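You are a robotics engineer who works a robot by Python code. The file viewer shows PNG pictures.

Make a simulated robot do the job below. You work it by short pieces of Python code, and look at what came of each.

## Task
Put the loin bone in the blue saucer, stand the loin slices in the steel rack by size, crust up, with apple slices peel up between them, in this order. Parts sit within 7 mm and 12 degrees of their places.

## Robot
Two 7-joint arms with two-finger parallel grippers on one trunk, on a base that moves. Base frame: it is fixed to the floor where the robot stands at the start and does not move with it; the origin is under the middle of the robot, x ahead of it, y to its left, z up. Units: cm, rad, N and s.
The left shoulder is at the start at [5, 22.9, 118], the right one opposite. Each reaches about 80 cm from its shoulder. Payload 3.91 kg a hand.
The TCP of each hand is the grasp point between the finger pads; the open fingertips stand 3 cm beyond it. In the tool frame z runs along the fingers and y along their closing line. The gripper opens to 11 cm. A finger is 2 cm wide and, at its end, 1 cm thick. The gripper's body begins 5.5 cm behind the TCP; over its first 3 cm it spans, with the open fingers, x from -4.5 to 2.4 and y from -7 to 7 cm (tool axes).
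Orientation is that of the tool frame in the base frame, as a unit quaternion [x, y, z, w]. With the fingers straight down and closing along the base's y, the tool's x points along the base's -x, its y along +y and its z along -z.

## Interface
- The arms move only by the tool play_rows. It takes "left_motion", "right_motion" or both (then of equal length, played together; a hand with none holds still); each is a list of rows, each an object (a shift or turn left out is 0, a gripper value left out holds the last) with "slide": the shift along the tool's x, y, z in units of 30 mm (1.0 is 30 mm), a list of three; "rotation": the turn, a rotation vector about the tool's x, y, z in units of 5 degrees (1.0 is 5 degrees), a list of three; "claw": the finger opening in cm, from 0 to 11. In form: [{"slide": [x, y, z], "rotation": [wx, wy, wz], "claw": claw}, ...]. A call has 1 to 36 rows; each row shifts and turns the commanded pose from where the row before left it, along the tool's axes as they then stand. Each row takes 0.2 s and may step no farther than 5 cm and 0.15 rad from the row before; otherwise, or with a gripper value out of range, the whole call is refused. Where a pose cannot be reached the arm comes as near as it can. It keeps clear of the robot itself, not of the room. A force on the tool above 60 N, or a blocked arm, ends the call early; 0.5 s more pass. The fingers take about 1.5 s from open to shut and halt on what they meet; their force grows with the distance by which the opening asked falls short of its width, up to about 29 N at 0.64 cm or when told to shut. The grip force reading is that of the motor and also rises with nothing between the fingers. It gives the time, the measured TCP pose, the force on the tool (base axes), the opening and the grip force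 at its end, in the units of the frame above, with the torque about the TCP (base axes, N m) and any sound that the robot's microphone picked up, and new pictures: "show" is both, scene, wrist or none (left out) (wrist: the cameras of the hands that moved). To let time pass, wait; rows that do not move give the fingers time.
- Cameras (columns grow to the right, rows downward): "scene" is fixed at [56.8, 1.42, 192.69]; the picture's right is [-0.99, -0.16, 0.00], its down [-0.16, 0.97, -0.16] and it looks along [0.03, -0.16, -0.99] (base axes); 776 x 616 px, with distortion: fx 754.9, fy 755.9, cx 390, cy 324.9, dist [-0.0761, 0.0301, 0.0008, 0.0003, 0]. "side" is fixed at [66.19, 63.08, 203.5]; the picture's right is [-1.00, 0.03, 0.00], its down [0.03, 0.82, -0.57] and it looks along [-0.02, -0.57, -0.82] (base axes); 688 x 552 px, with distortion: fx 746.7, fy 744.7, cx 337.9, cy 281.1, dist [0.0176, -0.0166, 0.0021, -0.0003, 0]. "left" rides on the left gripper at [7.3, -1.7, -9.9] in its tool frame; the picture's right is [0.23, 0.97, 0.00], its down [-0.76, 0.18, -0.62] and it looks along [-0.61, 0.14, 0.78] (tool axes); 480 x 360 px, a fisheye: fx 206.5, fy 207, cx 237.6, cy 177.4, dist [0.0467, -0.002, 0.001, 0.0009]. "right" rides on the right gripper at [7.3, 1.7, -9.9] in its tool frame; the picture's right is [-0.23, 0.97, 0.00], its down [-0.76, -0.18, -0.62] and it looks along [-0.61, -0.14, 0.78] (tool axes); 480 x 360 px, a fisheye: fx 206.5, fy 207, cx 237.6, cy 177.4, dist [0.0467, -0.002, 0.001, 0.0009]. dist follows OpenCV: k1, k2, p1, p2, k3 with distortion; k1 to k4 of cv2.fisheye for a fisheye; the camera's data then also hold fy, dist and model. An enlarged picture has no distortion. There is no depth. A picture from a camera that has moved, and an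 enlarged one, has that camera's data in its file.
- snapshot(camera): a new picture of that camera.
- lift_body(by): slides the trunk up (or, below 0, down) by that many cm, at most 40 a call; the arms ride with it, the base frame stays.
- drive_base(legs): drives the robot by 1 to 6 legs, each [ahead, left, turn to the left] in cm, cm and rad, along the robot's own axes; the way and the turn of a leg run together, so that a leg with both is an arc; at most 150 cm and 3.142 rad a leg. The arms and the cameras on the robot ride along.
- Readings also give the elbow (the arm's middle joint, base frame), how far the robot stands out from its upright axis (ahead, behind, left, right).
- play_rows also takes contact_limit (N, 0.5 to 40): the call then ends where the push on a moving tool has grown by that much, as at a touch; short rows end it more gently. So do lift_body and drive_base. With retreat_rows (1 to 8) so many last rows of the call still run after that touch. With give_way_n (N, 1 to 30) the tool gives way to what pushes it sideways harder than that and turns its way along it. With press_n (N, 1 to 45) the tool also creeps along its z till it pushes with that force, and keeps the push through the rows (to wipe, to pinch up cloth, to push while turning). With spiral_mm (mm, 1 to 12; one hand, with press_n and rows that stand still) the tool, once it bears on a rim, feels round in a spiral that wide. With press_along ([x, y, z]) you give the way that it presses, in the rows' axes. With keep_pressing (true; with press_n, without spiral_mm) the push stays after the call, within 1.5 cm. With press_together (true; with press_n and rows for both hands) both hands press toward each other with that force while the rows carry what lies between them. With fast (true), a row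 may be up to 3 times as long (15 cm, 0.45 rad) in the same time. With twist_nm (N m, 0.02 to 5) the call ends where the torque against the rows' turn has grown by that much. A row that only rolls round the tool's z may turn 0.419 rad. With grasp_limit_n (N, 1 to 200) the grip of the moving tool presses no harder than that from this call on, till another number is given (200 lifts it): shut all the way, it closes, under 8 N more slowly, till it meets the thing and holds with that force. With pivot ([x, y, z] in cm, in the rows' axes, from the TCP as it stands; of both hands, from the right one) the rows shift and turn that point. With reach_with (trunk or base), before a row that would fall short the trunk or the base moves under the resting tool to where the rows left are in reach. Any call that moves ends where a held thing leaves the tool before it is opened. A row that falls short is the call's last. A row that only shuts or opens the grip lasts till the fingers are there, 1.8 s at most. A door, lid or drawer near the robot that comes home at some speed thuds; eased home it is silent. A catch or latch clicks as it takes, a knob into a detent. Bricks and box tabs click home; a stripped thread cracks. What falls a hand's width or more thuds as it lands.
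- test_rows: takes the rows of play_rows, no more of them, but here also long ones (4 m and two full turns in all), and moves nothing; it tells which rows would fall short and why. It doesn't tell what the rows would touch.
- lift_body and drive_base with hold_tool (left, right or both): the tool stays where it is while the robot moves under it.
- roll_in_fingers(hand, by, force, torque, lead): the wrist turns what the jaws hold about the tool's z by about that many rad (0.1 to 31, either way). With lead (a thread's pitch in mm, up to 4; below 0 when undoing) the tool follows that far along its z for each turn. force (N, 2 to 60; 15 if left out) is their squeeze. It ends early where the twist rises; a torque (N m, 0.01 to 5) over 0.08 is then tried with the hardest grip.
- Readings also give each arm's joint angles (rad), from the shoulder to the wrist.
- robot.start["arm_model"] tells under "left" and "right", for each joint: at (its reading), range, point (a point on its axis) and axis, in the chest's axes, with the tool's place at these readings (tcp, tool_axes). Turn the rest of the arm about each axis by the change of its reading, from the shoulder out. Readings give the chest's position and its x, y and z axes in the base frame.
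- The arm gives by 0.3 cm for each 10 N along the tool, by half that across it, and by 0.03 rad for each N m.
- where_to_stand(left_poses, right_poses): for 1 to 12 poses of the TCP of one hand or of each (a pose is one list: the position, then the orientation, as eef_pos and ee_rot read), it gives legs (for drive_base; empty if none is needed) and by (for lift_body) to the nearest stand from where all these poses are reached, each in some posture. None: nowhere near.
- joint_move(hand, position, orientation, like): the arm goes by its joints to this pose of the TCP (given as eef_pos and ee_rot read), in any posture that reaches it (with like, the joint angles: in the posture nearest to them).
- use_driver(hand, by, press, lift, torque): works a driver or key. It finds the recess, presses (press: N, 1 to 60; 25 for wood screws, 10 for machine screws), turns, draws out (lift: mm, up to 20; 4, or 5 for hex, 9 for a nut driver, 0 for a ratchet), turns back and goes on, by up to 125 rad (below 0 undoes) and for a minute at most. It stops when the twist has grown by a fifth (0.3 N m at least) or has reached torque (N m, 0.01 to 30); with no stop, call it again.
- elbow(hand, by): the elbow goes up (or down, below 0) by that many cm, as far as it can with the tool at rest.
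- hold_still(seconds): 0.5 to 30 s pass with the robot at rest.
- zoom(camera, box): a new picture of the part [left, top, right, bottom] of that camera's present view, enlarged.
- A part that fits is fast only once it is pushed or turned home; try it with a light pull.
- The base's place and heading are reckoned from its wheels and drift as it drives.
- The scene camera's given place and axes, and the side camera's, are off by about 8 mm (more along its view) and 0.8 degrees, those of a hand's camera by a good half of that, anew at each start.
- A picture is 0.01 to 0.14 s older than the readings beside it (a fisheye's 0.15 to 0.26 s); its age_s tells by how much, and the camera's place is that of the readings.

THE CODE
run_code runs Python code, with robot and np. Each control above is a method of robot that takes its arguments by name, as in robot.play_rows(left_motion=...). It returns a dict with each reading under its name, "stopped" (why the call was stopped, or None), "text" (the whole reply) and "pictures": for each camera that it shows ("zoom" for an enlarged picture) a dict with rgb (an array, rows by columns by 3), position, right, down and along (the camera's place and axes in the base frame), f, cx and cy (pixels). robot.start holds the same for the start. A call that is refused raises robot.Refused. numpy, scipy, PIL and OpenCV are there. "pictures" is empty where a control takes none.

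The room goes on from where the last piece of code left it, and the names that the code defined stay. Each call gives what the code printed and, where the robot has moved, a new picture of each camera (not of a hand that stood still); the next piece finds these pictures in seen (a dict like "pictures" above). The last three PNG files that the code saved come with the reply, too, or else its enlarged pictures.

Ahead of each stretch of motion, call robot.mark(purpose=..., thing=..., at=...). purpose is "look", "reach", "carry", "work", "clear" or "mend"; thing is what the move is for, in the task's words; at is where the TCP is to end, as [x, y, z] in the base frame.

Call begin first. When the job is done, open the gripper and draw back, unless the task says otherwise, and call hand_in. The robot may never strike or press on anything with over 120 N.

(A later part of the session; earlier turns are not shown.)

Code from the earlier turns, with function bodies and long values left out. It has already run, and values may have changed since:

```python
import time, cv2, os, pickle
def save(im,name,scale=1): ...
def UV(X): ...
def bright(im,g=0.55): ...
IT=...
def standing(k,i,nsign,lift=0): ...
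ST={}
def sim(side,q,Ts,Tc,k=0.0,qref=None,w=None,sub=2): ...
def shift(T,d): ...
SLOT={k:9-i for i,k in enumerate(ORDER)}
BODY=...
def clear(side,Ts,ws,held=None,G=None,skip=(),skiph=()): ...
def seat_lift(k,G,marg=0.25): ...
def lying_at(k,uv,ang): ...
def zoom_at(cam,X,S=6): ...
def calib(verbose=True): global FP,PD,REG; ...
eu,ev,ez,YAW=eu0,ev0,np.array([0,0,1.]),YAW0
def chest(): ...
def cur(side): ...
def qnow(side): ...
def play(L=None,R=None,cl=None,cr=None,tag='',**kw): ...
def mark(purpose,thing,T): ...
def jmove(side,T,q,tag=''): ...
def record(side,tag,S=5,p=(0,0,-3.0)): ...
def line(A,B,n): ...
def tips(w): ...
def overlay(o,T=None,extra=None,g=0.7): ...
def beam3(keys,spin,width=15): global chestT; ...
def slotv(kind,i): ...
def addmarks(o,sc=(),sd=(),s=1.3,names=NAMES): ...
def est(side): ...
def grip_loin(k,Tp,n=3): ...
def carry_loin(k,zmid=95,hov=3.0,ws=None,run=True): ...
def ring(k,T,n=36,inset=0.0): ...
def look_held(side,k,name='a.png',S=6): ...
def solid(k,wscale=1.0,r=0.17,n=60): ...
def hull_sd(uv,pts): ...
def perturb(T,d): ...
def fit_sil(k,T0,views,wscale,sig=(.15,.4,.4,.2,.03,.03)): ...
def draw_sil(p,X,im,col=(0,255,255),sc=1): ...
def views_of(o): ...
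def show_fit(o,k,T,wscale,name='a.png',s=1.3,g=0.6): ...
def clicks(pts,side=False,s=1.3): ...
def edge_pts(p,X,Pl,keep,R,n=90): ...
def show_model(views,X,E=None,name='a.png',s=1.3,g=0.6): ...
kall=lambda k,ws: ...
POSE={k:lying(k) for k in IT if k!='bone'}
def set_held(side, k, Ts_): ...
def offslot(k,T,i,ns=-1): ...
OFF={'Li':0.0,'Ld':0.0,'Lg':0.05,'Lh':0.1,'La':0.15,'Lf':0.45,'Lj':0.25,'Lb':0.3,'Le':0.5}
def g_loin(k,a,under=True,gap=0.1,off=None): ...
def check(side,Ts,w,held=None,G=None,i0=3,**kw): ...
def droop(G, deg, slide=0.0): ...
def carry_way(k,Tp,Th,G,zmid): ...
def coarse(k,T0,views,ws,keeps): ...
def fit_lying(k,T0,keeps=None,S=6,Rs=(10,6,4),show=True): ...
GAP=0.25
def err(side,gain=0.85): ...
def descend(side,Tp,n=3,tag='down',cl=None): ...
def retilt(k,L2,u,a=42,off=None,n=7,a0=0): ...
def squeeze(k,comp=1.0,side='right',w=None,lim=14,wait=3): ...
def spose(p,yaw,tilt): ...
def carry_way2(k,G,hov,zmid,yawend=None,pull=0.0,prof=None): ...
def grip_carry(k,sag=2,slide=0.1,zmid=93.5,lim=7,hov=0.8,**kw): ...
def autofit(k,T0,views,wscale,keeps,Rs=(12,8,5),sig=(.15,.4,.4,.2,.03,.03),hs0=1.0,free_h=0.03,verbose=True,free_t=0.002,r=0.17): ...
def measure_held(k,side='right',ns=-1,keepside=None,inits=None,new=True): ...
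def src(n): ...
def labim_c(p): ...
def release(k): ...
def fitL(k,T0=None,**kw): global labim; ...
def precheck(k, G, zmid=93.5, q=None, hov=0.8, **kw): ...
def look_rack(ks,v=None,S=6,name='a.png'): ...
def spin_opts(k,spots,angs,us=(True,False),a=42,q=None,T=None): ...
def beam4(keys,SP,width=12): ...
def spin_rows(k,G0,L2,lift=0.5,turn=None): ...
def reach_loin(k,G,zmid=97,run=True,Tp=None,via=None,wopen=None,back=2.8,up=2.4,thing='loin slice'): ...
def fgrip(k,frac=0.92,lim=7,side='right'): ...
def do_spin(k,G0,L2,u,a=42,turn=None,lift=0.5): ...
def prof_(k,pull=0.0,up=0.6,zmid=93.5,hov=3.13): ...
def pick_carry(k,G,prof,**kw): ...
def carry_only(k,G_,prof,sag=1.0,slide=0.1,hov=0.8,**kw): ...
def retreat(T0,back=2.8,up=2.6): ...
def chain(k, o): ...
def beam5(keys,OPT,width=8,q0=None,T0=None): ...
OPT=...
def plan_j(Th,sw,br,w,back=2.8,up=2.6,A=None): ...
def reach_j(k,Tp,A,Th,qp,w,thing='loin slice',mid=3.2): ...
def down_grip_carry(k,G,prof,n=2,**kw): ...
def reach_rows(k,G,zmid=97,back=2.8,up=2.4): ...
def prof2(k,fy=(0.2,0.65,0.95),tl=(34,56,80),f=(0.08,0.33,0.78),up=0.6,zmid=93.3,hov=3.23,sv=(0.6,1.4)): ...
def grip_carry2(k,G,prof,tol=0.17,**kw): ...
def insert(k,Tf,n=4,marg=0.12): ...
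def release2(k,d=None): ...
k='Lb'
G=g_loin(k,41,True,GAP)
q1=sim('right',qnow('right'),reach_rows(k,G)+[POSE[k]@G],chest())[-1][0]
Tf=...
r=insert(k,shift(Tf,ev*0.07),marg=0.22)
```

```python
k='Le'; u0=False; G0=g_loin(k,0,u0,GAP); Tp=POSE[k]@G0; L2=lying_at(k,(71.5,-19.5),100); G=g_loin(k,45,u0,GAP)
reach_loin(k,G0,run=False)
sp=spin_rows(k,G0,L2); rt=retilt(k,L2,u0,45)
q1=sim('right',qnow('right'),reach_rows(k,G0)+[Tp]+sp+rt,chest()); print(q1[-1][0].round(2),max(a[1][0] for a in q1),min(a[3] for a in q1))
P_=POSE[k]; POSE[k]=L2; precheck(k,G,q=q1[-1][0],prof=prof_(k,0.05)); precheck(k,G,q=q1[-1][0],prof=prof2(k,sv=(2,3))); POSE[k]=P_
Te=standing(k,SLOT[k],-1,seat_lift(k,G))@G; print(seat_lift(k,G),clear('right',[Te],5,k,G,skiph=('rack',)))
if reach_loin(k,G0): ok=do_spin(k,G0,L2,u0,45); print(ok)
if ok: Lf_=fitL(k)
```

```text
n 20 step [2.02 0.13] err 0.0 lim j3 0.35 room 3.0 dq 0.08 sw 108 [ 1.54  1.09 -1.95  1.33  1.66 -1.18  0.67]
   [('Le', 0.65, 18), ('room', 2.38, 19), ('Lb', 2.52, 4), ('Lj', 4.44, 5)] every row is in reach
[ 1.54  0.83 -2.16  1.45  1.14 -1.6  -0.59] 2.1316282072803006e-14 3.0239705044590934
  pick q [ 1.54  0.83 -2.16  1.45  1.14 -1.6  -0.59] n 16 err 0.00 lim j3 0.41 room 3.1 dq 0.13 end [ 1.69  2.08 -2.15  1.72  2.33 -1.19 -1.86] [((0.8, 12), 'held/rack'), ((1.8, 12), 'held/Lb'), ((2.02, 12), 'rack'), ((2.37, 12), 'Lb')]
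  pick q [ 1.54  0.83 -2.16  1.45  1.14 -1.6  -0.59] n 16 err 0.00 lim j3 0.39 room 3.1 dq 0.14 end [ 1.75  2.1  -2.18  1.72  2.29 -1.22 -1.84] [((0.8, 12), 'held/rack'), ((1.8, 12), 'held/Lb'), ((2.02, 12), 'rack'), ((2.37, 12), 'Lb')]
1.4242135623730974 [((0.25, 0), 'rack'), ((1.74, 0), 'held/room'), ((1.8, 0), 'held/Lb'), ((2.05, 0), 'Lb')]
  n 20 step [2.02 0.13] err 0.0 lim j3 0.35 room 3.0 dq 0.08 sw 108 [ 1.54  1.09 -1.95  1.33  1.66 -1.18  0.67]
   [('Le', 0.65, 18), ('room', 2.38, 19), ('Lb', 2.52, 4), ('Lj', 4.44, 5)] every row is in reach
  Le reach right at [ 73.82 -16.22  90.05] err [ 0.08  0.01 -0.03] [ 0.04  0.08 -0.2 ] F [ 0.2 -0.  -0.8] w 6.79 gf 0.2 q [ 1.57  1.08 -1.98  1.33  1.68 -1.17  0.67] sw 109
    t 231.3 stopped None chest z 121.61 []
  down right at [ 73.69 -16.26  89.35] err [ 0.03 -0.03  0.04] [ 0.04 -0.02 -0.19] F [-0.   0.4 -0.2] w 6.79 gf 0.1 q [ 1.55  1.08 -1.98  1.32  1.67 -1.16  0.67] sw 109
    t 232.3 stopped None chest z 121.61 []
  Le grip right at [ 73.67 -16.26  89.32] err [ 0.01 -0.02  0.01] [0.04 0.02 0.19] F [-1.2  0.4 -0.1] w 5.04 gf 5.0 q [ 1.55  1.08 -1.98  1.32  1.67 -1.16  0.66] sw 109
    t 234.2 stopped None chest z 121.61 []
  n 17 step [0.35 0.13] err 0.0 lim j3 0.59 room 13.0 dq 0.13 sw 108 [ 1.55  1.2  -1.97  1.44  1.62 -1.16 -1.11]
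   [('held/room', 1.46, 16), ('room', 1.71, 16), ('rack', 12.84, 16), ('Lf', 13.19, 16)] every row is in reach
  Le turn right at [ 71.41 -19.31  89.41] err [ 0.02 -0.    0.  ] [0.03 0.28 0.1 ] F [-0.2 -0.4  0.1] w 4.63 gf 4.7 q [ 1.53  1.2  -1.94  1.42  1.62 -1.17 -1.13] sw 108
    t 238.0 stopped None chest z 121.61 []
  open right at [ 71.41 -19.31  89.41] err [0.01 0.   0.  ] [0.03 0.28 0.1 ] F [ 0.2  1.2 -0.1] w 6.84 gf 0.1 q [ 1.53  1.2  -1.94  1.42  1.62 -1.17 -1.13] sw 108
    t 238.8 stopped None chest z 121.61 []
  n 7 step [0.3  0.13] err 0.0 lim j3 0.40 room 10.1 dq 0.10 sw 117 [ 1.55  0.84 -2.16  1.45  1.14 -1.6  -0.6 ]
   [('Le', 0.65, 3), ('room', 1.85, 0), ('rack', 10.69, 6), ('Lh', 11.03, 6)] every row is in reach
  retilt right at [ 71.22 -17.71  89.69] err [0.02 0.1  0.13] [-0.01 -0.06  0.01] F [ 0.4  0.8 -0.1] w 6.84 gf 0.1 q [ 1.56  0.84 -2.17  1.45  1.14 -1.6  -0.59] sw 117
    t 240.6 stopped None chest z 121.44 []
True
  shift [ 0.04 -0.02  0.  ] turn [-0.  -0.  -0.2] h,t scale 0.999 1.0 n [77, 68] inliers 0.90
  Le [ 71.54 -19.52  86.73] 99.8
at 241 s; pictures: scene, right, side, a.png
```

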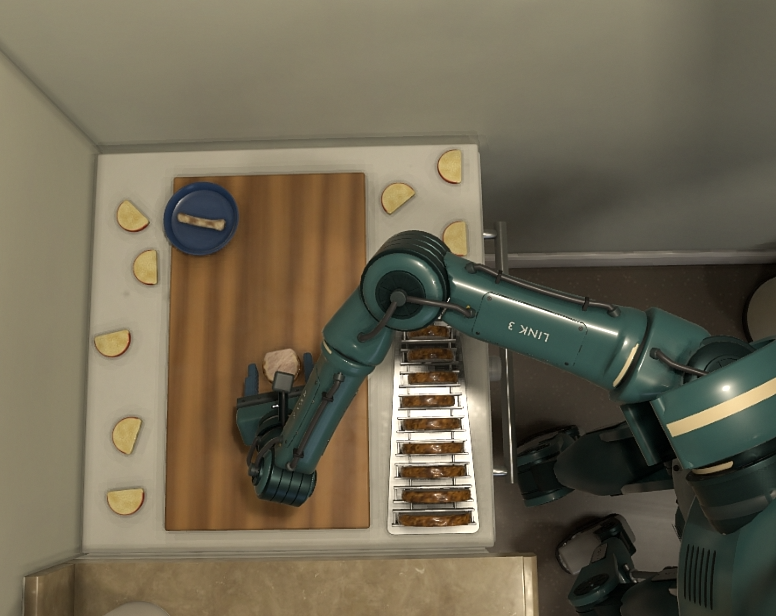

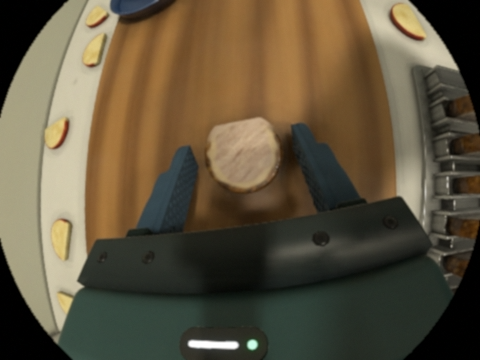

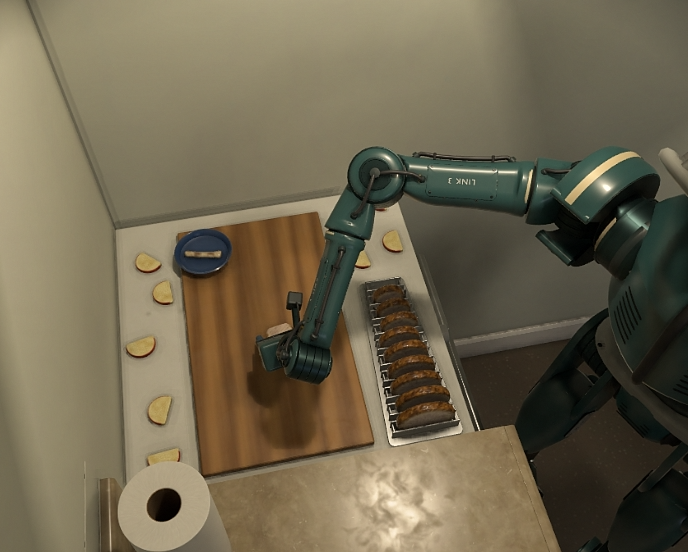

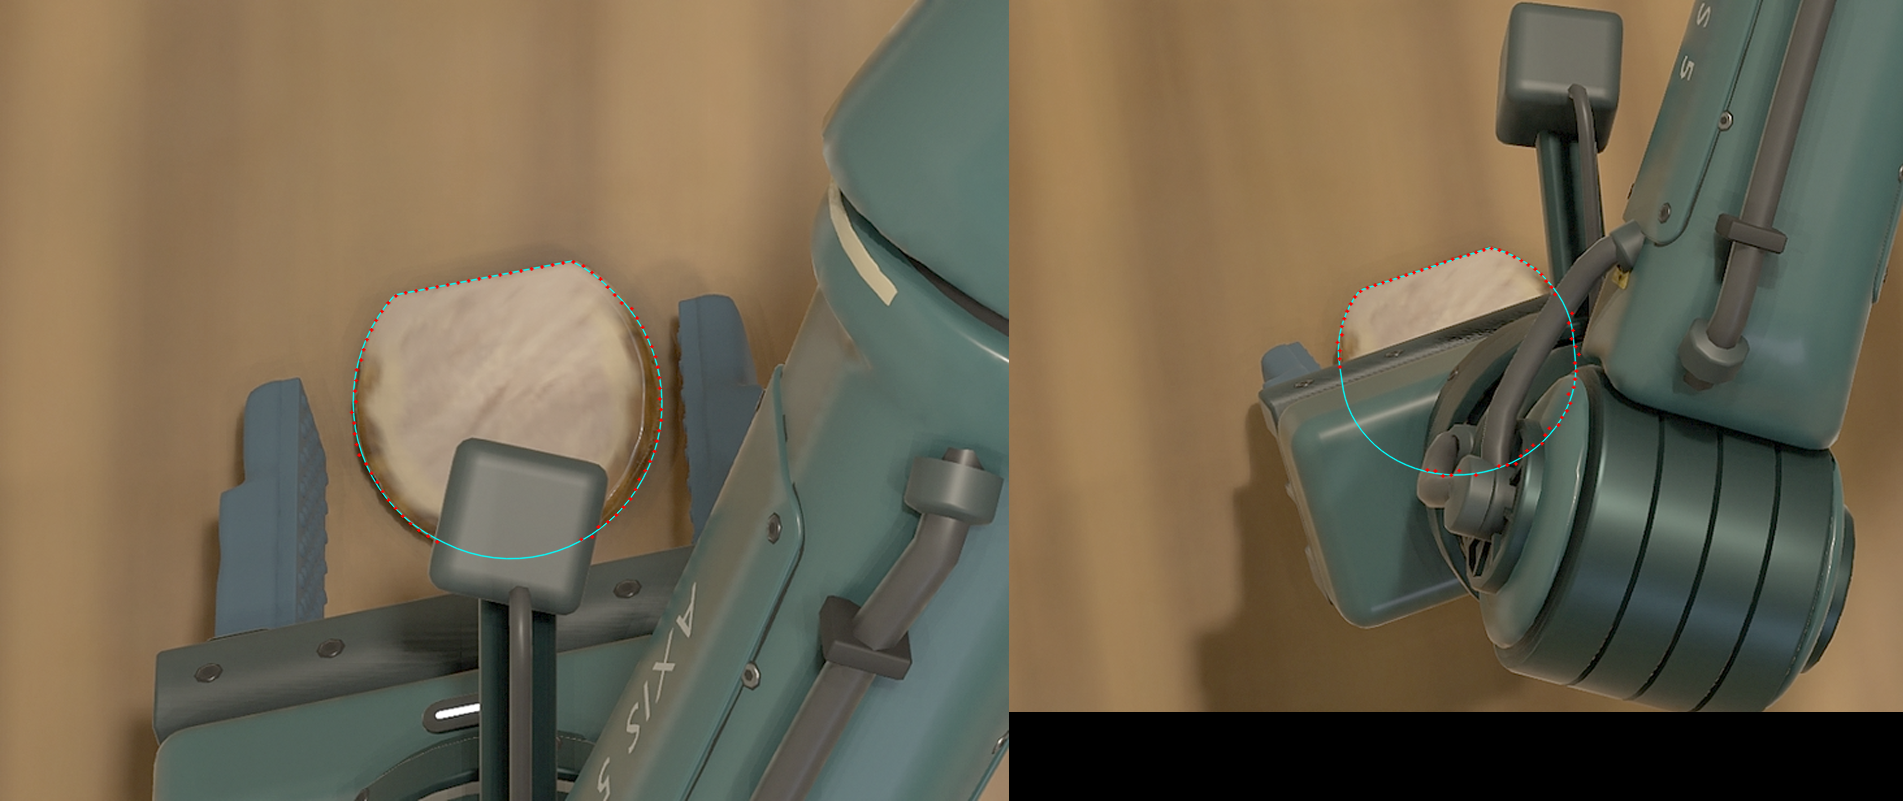

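```python
POSE[k]=Lf_; G=g_loin(k,45,u0,GAP,off=0.2); Tf=None
r=descend('right',POSE[k]@G,2)
if not r['stopped']: Tf=grip_carry2(k,G,prof2(k,sv=(2,3)),tol=0.14,sag=0.5,slide=0.05,hov=0.85)
```

```text
down right at [ 71.29 -18.03  89.06] err [ 0.03 -0.01  0.06] [0.07 0.02 0.33] F [ 0.3  0.4 -0.6] w 6.84 gf 0.1 q [ 1.55  0.83 -2.17  1.44  1.14 -1.58 -0.6 ] sw 118
    t 241.4 stopped None chest z 121.43 []
   grip off (crest,side,up) [-0.09  0.01 -0.07]
  grip right at [ 71.31 -18.02  89.08] err [ 0.05 -0.01  0.08] [ 0.07 -0.12 -0.01] F [-0.7 -0.2  2.3] w 5.12 gf 4.8 q [ 1.55  0.83 -2.17  1.44  1.14 -1.58 -0.59] sw 118
    t 243.1 stopped None chest z 121.44 []
  settle right at [ 71.3  -17.97  89.08] err [0.04 0.05 0.08] [ 0.02 -0.07 -0.1 ] F [-0.3  0.1 -0.9] w 4.63 gf 4.6 q [ 1.55  0.83 -2.17  1.44  1.14 -1.59 -0.59] sw 118
    t 244.4 stopped None chest z 121.43 []
  n 17 step [3.54 0.14] err 0.0 lim j3 0.40 room 3.2 dq 0.14 sw 101 [ 1.78  2.12 -2.17  1.74  2.23 -1.23 -1.79]
   [('held/rack', 0.85, 16), ('held/Lb', 1.8, 16), ('rack', 1.85, 16), ('held/room', 1.95, 3)] every row is in reach
  Le carry right at [ 50.68 -29.26  92.04] err [ 0.17 -0.04  0.01] [0.16 0.09 0.15] F [-0.5  0.8 -0.3] w 4.63 gf 4.6 q [ 1.79  2.1  -2.18  1.73  2.24 -1.23 -1.8 ] sw 102
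    t 248.3 stopped None chest z 121.78 []
  inliers 129 of 134 hs 1.006
  centre off [ 0.23 -0.27  3.22] tilt [ 0.2 -0.5  1. ] bottom off u,v [ 0.25 -0.27] above dividers 0.89
at 248 s; pictures: scene, right, side, a.png
```

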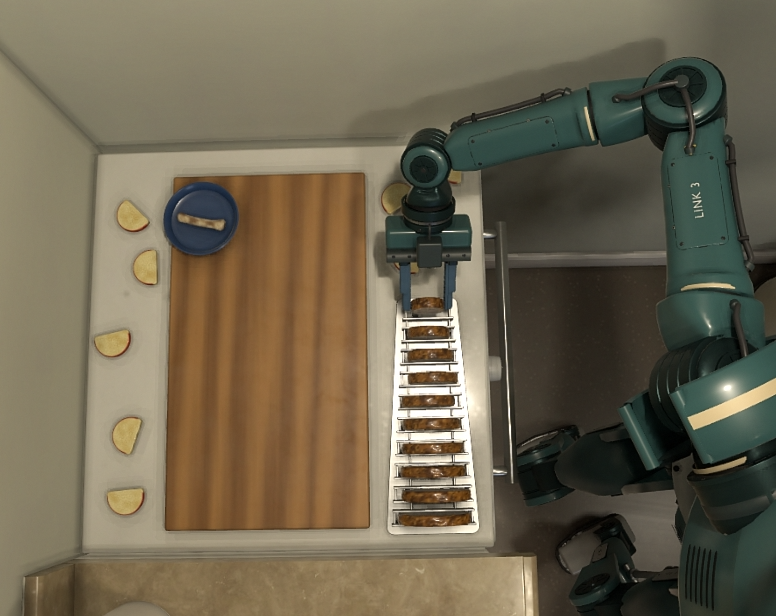

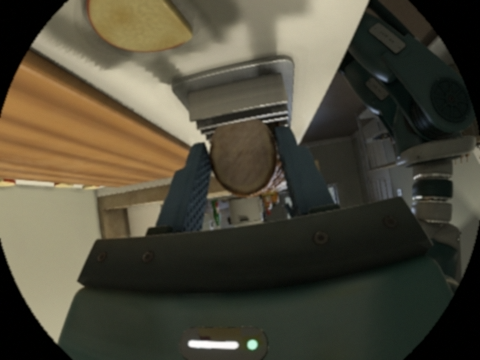

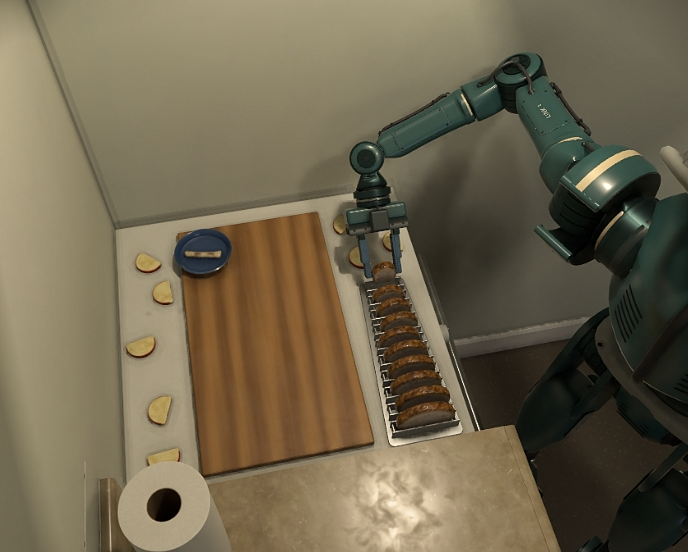

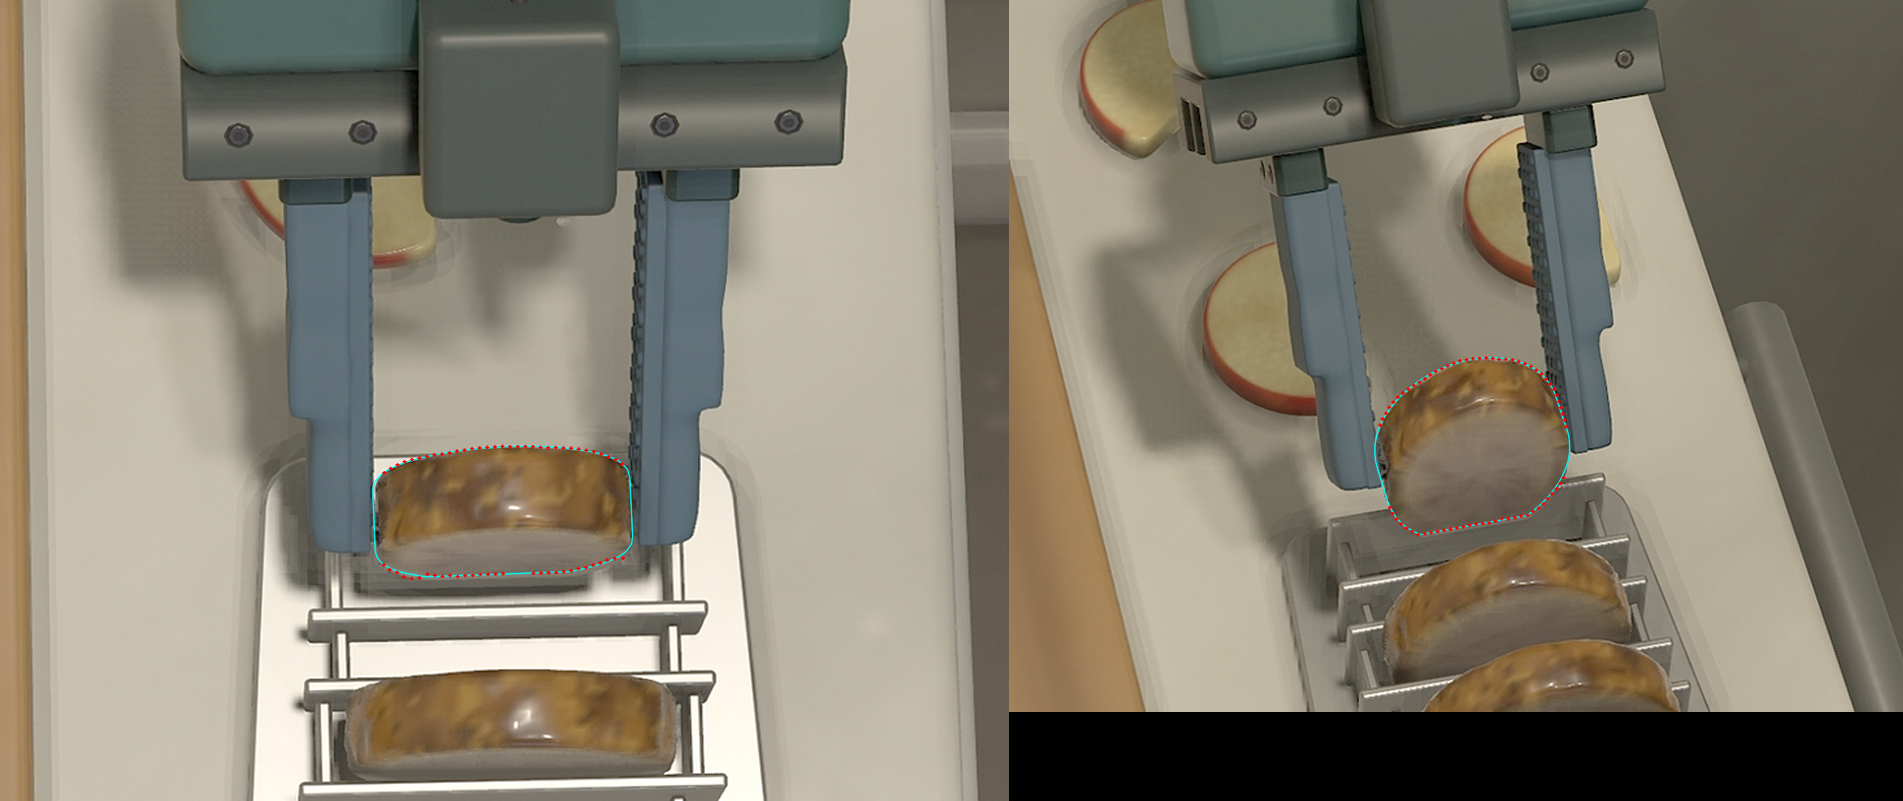

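```python
r=insert(k,shift(Tf,ev*0.05-eu*0.08),marg=0.22)
if r and not r['stopped']:
    release2(k); look_rack(['Le','Lb'],name='b.png')
```

```text
seat lift 1.59 rack clearance 0.22
  Le insert right at [ 50.56 -29.    90.51] err [ 0.22 -0.01  0.11] [0.37 0.1  0.11] F [ 0.6  2.2 -0.8] w 4.63 gf 5.1 q [ 1.8   2.09 -2.25  1.71  2.25 -1.18 -1.82] sw 104
    t 249.4 stopped None chest z 121.78 []
  ws [5.08, 5.62, 6.15]
  Le open right at [ 50.53 -29.    90.52] err [ 0.19 -0.01  0.12] [0.44 0.04 0.21] F [ 0.7 -0.6  0.3] w 6.13 gf 0.1 q [ 1.8   2.09 -2.25  1.71  2.25 -1.18 -1.82] sw 104
    t 250.4 stopped None chest z 121.78 []
at 250 s; pictures: scene, right, side, b.png
```

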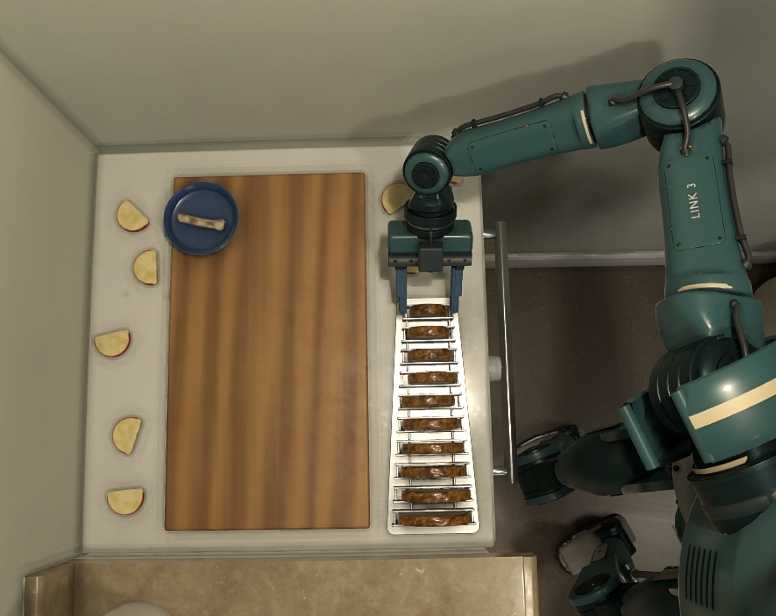

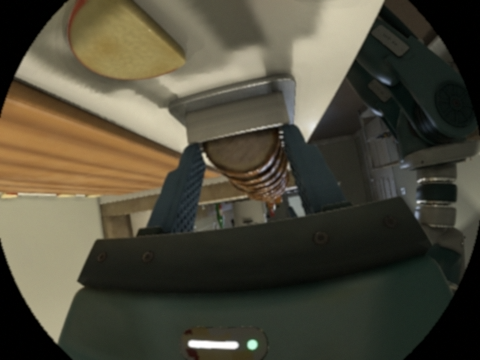

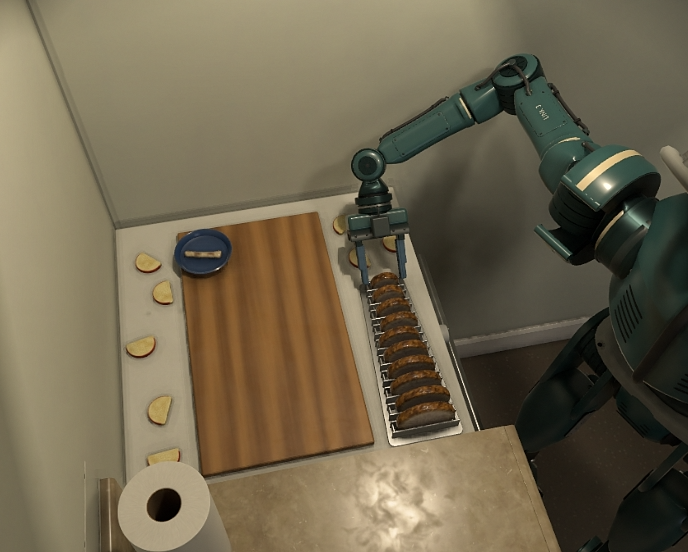

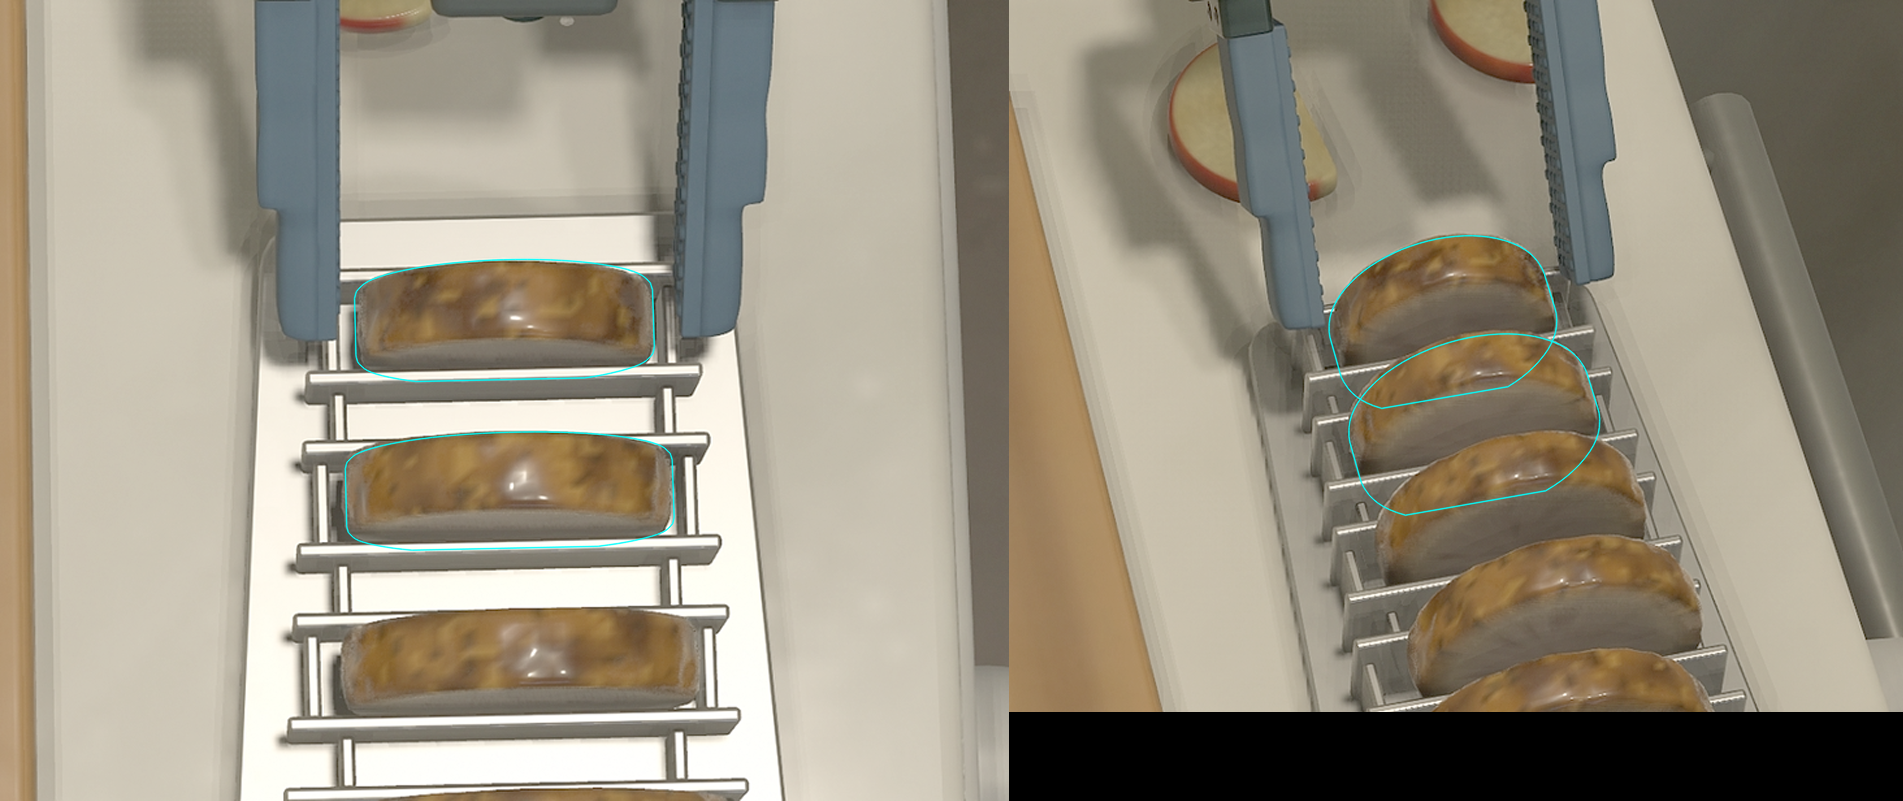

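```python
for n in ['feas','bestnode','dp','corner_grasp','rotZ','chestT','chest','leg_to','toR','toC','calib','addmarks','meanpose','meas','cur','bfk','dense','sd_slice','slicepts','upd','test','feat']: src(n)
print(BODY.min(0),BODY.max(0),len(BODY)); print(REG); print({k:IT[k] for k in IT if k[0]=='A'})
print(ST['robot x, y, heading'],ST['trunk travel left (down, up)'],ST['stands out'],UV(chest()[:3,3]))
```

```text
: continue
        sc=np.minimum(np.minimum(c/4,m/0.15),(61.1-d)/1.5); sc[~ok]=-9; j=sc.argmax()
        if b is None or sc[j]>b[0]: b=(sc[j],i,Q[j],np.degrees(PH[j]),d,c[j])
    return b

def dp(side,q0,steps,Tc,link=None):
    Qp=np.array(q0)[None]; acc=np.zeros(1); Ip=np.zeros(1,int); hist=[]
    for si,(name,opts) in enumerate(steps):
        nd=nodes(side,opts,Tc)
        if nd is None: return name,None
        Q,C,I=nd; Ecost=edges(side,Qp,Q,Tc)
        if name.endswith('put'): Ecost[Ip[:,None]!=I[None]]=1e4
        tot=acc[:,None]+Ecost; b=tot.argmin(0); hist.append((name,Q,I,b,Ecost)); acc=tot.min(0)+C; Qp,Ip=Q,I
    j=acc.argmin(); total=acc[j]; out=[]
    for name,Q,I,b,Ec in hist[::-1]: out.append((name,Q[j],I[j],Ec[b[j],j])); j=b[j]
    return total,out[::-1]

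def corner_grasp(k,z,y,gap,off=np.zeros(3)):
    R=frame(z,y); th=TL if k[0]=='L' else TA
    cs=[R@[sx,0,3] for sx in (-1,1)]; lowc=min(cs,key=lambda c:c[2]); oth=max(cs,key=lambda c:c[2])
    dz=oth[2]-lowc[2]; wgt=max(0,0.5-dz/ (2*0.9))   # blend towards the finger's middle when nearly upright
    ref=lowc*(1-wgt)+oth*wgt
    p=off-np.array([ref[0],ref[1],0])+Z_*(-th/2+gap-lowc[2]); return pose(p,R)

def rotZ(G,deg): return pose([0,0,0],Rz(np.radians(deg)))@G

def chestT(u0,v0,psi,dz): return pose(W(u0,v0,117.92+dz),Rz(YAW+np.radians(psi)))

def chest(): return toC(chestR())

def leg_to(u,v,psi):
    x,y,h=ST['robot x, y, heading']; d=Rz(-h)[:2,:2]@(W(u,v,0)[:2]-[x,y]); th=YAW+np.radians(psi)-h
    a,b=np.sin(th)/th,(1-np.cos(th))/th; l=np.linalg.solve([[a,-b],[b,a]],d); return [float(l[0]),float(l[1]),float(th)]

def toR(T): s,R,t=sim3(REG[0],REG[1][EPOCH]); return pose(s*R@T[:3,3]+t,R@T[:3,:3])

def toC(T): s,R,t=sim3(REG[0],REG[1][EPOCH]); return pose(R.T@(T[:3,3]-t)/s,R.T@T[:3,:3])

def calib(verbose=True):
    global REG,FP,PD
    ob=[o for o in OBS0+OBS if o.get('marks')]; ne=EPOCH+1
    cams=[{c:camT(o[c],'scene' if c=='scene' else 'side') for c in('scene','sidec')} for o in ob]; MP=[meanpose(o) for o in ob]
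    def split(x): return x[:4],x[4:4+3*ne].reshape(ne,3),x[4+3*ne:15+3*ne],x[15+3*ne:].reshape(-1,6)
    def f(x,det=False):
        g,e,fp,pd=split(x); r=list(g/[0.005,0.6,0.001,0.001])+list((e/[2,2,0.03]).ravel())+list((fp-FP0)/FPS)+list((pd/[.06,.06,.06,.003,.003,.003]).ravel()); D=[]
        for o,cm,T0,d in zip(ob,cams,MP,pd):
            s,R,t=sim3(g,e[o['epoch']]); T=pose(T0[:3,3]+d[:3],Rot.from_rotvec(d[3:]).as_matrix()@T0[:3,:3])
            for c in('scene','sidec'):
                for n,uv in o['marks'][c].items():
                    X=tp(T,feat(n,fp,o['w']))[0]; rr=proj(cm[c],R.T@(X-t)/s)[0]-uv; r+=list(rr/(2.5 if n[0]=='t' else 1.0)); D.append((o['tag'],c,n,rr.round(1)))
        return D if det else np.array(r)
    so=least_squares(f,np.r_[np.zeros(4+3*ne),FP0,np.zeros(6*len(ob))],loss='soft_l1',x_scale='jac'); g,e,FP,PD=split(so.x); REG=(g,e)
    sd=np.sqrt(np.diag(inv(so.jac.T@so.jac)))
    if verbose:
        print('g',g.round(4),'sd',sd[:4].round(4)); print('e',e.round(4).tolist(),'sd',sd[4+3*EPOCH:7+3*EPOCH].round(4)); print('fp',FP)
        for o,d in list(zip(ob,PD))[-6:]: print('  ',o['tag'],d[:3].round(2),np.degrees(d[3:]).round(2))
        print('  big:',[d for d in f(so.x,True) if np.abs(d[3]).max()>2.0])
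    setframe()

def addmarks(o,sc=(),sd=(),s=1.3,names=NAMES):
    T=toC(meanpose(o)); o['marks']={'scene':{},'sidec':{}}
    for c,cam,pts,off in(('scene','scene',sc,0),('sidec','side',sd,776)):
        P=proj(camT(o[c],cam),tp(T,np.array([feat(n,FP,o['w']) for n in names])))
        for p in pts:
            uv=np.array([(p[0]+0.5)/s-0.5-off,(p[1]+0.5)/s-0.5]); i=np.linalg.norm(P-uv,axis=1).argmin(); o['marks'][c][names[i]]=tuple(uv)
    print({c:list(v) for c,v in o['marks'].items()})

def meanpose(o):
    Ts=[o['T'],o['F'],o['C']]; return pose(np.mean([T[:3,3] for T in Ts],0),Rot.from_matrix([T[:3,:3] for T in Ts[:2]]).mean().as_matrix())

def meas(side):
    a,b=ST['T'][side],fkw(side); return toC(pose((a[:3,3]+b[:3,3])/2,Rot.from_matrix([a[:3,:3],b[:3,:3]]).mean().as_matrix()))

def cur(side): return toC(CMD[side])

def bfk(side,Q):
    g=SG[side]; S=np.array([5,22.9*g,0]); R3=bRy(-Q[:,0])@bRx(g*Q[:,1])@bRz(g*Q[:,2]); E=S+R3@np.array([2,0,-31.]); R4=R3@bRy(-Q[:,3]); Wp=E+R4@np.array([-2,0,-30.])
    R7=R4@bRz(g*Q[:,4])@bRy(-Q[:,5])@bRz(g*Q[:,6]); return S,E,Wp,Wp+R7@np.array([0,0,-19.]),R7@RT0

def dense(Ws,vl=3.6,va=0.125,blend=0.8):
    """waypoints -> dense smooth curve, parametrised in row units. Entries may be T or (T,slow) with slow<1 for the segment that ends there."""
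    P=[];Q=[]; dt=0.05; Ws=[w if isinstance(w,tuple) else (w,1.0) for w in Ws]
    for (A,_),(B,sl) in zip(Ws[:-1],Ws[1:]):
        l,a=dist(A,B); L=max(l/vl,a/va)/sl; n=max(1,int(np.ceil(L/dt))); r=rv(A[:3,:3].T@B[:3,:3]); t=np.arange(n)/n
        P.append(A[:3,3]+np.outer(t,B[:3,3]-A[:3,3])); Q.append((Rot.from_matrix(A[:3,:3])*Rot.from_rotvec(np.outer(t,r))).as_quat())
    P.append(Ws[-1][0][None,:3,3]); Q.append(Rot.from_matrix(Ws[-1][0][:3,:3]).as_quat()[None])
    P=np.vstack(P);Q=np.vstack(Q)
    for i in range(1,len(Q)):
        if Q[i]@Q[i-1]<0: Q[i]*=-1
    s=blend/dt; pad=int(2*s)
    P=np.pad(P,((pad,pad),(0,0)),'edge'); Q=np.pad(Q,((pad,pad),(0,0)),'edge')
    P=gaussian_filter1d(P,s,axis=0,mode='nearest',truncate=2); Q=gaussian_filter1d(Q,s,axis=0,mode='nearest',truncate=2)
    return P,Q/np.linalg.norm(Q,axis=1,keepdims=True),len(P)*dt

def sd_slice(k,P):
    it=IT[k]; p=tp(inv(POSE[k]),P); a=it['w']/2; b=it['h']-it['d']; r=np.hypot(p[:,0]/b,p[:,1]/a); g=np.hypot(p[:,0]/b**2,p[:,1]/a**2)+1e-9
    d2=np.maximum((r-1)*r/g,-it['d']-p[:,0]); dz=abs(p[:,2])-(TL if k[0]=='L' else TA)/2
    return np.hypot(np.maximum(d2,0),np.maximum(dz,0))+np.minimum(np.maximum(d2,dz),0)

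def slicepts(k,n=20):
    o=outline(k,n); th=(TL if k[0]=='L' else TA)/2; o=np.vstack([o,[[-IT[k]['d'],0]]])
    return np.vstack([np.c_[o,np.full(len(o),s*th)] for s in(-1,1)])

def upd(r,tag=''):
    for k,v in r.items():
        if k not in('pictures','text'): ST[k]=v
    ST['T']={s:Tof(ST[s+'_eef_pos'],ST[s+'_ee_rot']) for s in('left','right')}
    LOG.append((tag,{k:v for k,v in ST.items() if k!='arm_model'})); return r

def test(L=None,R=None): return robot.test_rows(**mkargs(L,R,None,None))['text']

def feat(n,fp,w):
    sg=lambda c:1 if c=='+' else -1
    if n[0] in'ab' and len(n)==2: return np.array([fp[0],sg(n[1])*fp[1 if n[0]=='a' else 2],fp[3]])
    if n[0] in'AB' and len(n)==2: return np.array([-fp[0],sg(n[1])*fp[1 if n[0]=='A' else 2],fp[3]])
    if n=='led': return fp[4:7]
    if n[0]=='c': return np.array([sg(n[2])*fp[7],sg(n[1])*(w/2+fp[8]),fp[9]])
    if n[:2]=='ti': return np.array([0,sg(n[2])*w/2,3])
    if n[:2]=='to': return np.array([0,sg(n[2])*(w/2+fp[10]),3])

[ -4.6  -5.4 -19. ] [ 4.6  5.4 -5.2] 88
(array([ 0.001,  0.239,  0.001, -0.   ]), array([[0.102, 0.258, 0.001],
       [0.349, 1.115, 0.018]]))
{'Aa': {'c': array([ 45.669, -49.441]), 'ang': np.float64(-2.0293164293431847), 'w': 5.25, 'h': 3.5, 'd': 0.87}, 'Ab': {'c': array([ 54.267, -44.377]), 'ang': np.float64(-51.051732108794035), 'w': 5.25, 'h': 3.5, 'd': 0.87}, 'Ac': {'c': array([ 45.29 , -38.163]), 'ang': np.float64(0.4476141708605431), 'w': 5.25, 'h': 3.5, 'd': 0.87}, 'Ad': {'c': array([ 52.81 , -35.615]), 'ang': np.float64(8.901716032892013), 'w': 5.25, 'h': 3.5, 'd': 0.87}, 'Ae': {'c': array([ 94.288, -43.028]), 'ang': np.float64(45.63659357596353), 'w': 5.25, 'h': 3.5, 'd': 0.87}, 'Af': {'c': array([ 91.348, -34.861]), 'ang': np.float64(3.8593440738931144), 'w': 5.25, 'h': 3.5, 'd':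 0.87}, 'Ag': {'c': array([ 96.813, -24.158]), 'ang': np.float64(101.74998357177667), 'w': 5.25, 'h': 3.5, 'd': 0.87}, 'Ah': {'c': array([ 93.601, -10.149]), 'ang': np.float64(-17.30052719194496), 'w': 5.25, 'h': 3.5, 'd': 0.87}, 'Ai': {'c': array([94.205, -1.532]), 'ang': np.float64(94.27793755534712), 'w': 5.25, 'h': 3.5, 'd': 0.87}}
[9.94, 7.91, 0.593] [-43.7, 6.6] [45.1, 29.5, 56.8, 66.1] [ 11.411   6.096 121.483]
at 250 s; pictures: none, as the robot has not moved
```

```python
z=robot.zoom(camera='right',box=[50,0,210,120])['pictures']['zoom']; save(cv2.resize(bright(z['rgb'],0.6),None,fx=2,fy=2,interpolation=cv2.INTER_CUBIC),'a.png')
a_=zoom_at('side',POSE['Ag'][:3,3],6); b_=zoom_at('scene',POSE['Ag'][:3,3],6)
save(np.hstack([b_['rgb'][:540],a_['rgb'][:540]]),'b.png')
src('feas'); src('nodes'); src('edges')
print(np.unique(BODY[:,2]))
for zz in np.unique(BODY[:,2]): P=BODY[BODY[:,2]==zz]; print(zz,P.min(0)[:2],P.max(0)[:2],len(P))
```

```text
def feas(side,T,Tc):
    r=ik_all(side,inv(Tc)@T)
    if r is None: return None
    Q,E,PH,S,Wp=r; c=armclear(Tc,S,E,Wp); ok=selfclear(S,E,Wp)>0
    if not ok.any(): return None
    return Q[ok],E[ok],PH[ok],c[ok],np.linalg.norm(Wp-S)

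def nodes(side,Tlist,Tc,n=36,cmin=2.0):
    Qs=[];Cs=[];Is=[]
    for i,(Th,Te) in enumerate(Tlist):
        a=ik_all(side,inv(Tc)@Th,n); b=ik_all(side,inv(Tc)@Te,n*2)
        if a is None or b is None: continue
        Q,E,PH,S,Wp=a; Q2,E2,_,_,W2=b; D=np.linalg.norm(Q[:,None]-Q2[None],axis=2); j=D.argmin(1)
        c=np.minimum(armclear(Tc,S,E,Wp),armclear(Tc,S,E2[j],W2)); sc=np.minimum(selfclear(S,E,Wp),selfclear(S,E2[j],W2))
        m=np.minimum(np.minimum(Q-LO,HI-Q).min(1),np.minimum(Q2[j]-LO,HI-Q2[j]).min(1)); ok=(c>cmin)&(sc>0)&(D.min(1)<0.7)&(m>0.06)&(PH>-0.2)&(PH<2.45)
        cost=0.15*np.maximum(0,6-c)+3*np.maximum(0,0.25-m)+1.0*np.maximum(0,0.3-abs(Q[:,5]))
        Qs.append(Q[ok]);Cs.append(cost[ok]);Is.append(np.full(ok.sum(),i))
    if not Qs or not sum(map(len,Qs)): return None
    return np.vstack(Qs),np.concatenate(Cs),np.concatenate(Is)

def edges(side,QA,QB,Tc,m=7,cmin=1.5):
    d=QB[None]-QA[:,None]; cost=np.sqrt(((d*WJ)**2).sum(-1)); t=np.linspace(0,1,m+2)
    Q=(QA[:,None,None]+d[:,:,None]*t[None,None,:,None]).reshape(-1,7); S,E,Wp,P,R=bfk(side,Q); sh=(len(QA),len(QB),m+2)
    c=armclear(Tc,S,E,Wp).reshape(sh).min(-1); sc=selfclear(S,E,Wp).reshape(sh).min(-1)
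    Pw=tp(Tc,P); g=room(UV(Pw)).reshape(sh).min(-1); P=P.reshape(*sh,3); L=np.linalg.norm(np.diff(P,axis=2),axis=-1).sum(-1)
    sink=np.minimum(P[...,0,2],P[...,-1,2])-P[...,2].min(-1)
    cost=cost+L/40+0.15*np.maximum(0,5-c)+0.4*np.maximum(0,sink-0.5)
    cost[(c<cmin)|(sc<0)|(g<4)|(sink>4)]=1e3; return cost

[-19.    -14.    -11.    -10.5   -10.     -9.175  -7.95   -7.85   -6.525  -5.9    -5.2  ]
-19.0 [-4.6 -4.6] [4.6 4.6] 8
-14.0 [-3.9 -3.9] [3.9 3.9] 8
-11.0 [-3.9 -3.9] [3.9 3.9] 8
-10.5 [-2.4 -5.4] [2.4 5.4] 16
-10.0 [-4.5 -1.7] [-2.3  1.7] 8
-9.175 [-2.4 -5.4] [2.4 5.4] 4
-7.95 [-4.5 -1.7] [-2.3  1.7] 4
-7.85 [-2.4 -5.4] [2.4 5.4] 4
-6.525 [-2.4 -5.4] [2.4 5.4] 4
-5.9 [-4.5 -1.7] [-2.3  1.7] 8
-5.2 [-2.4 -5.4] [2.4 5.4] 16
at 250 s; pictures: a.png, b.png
```

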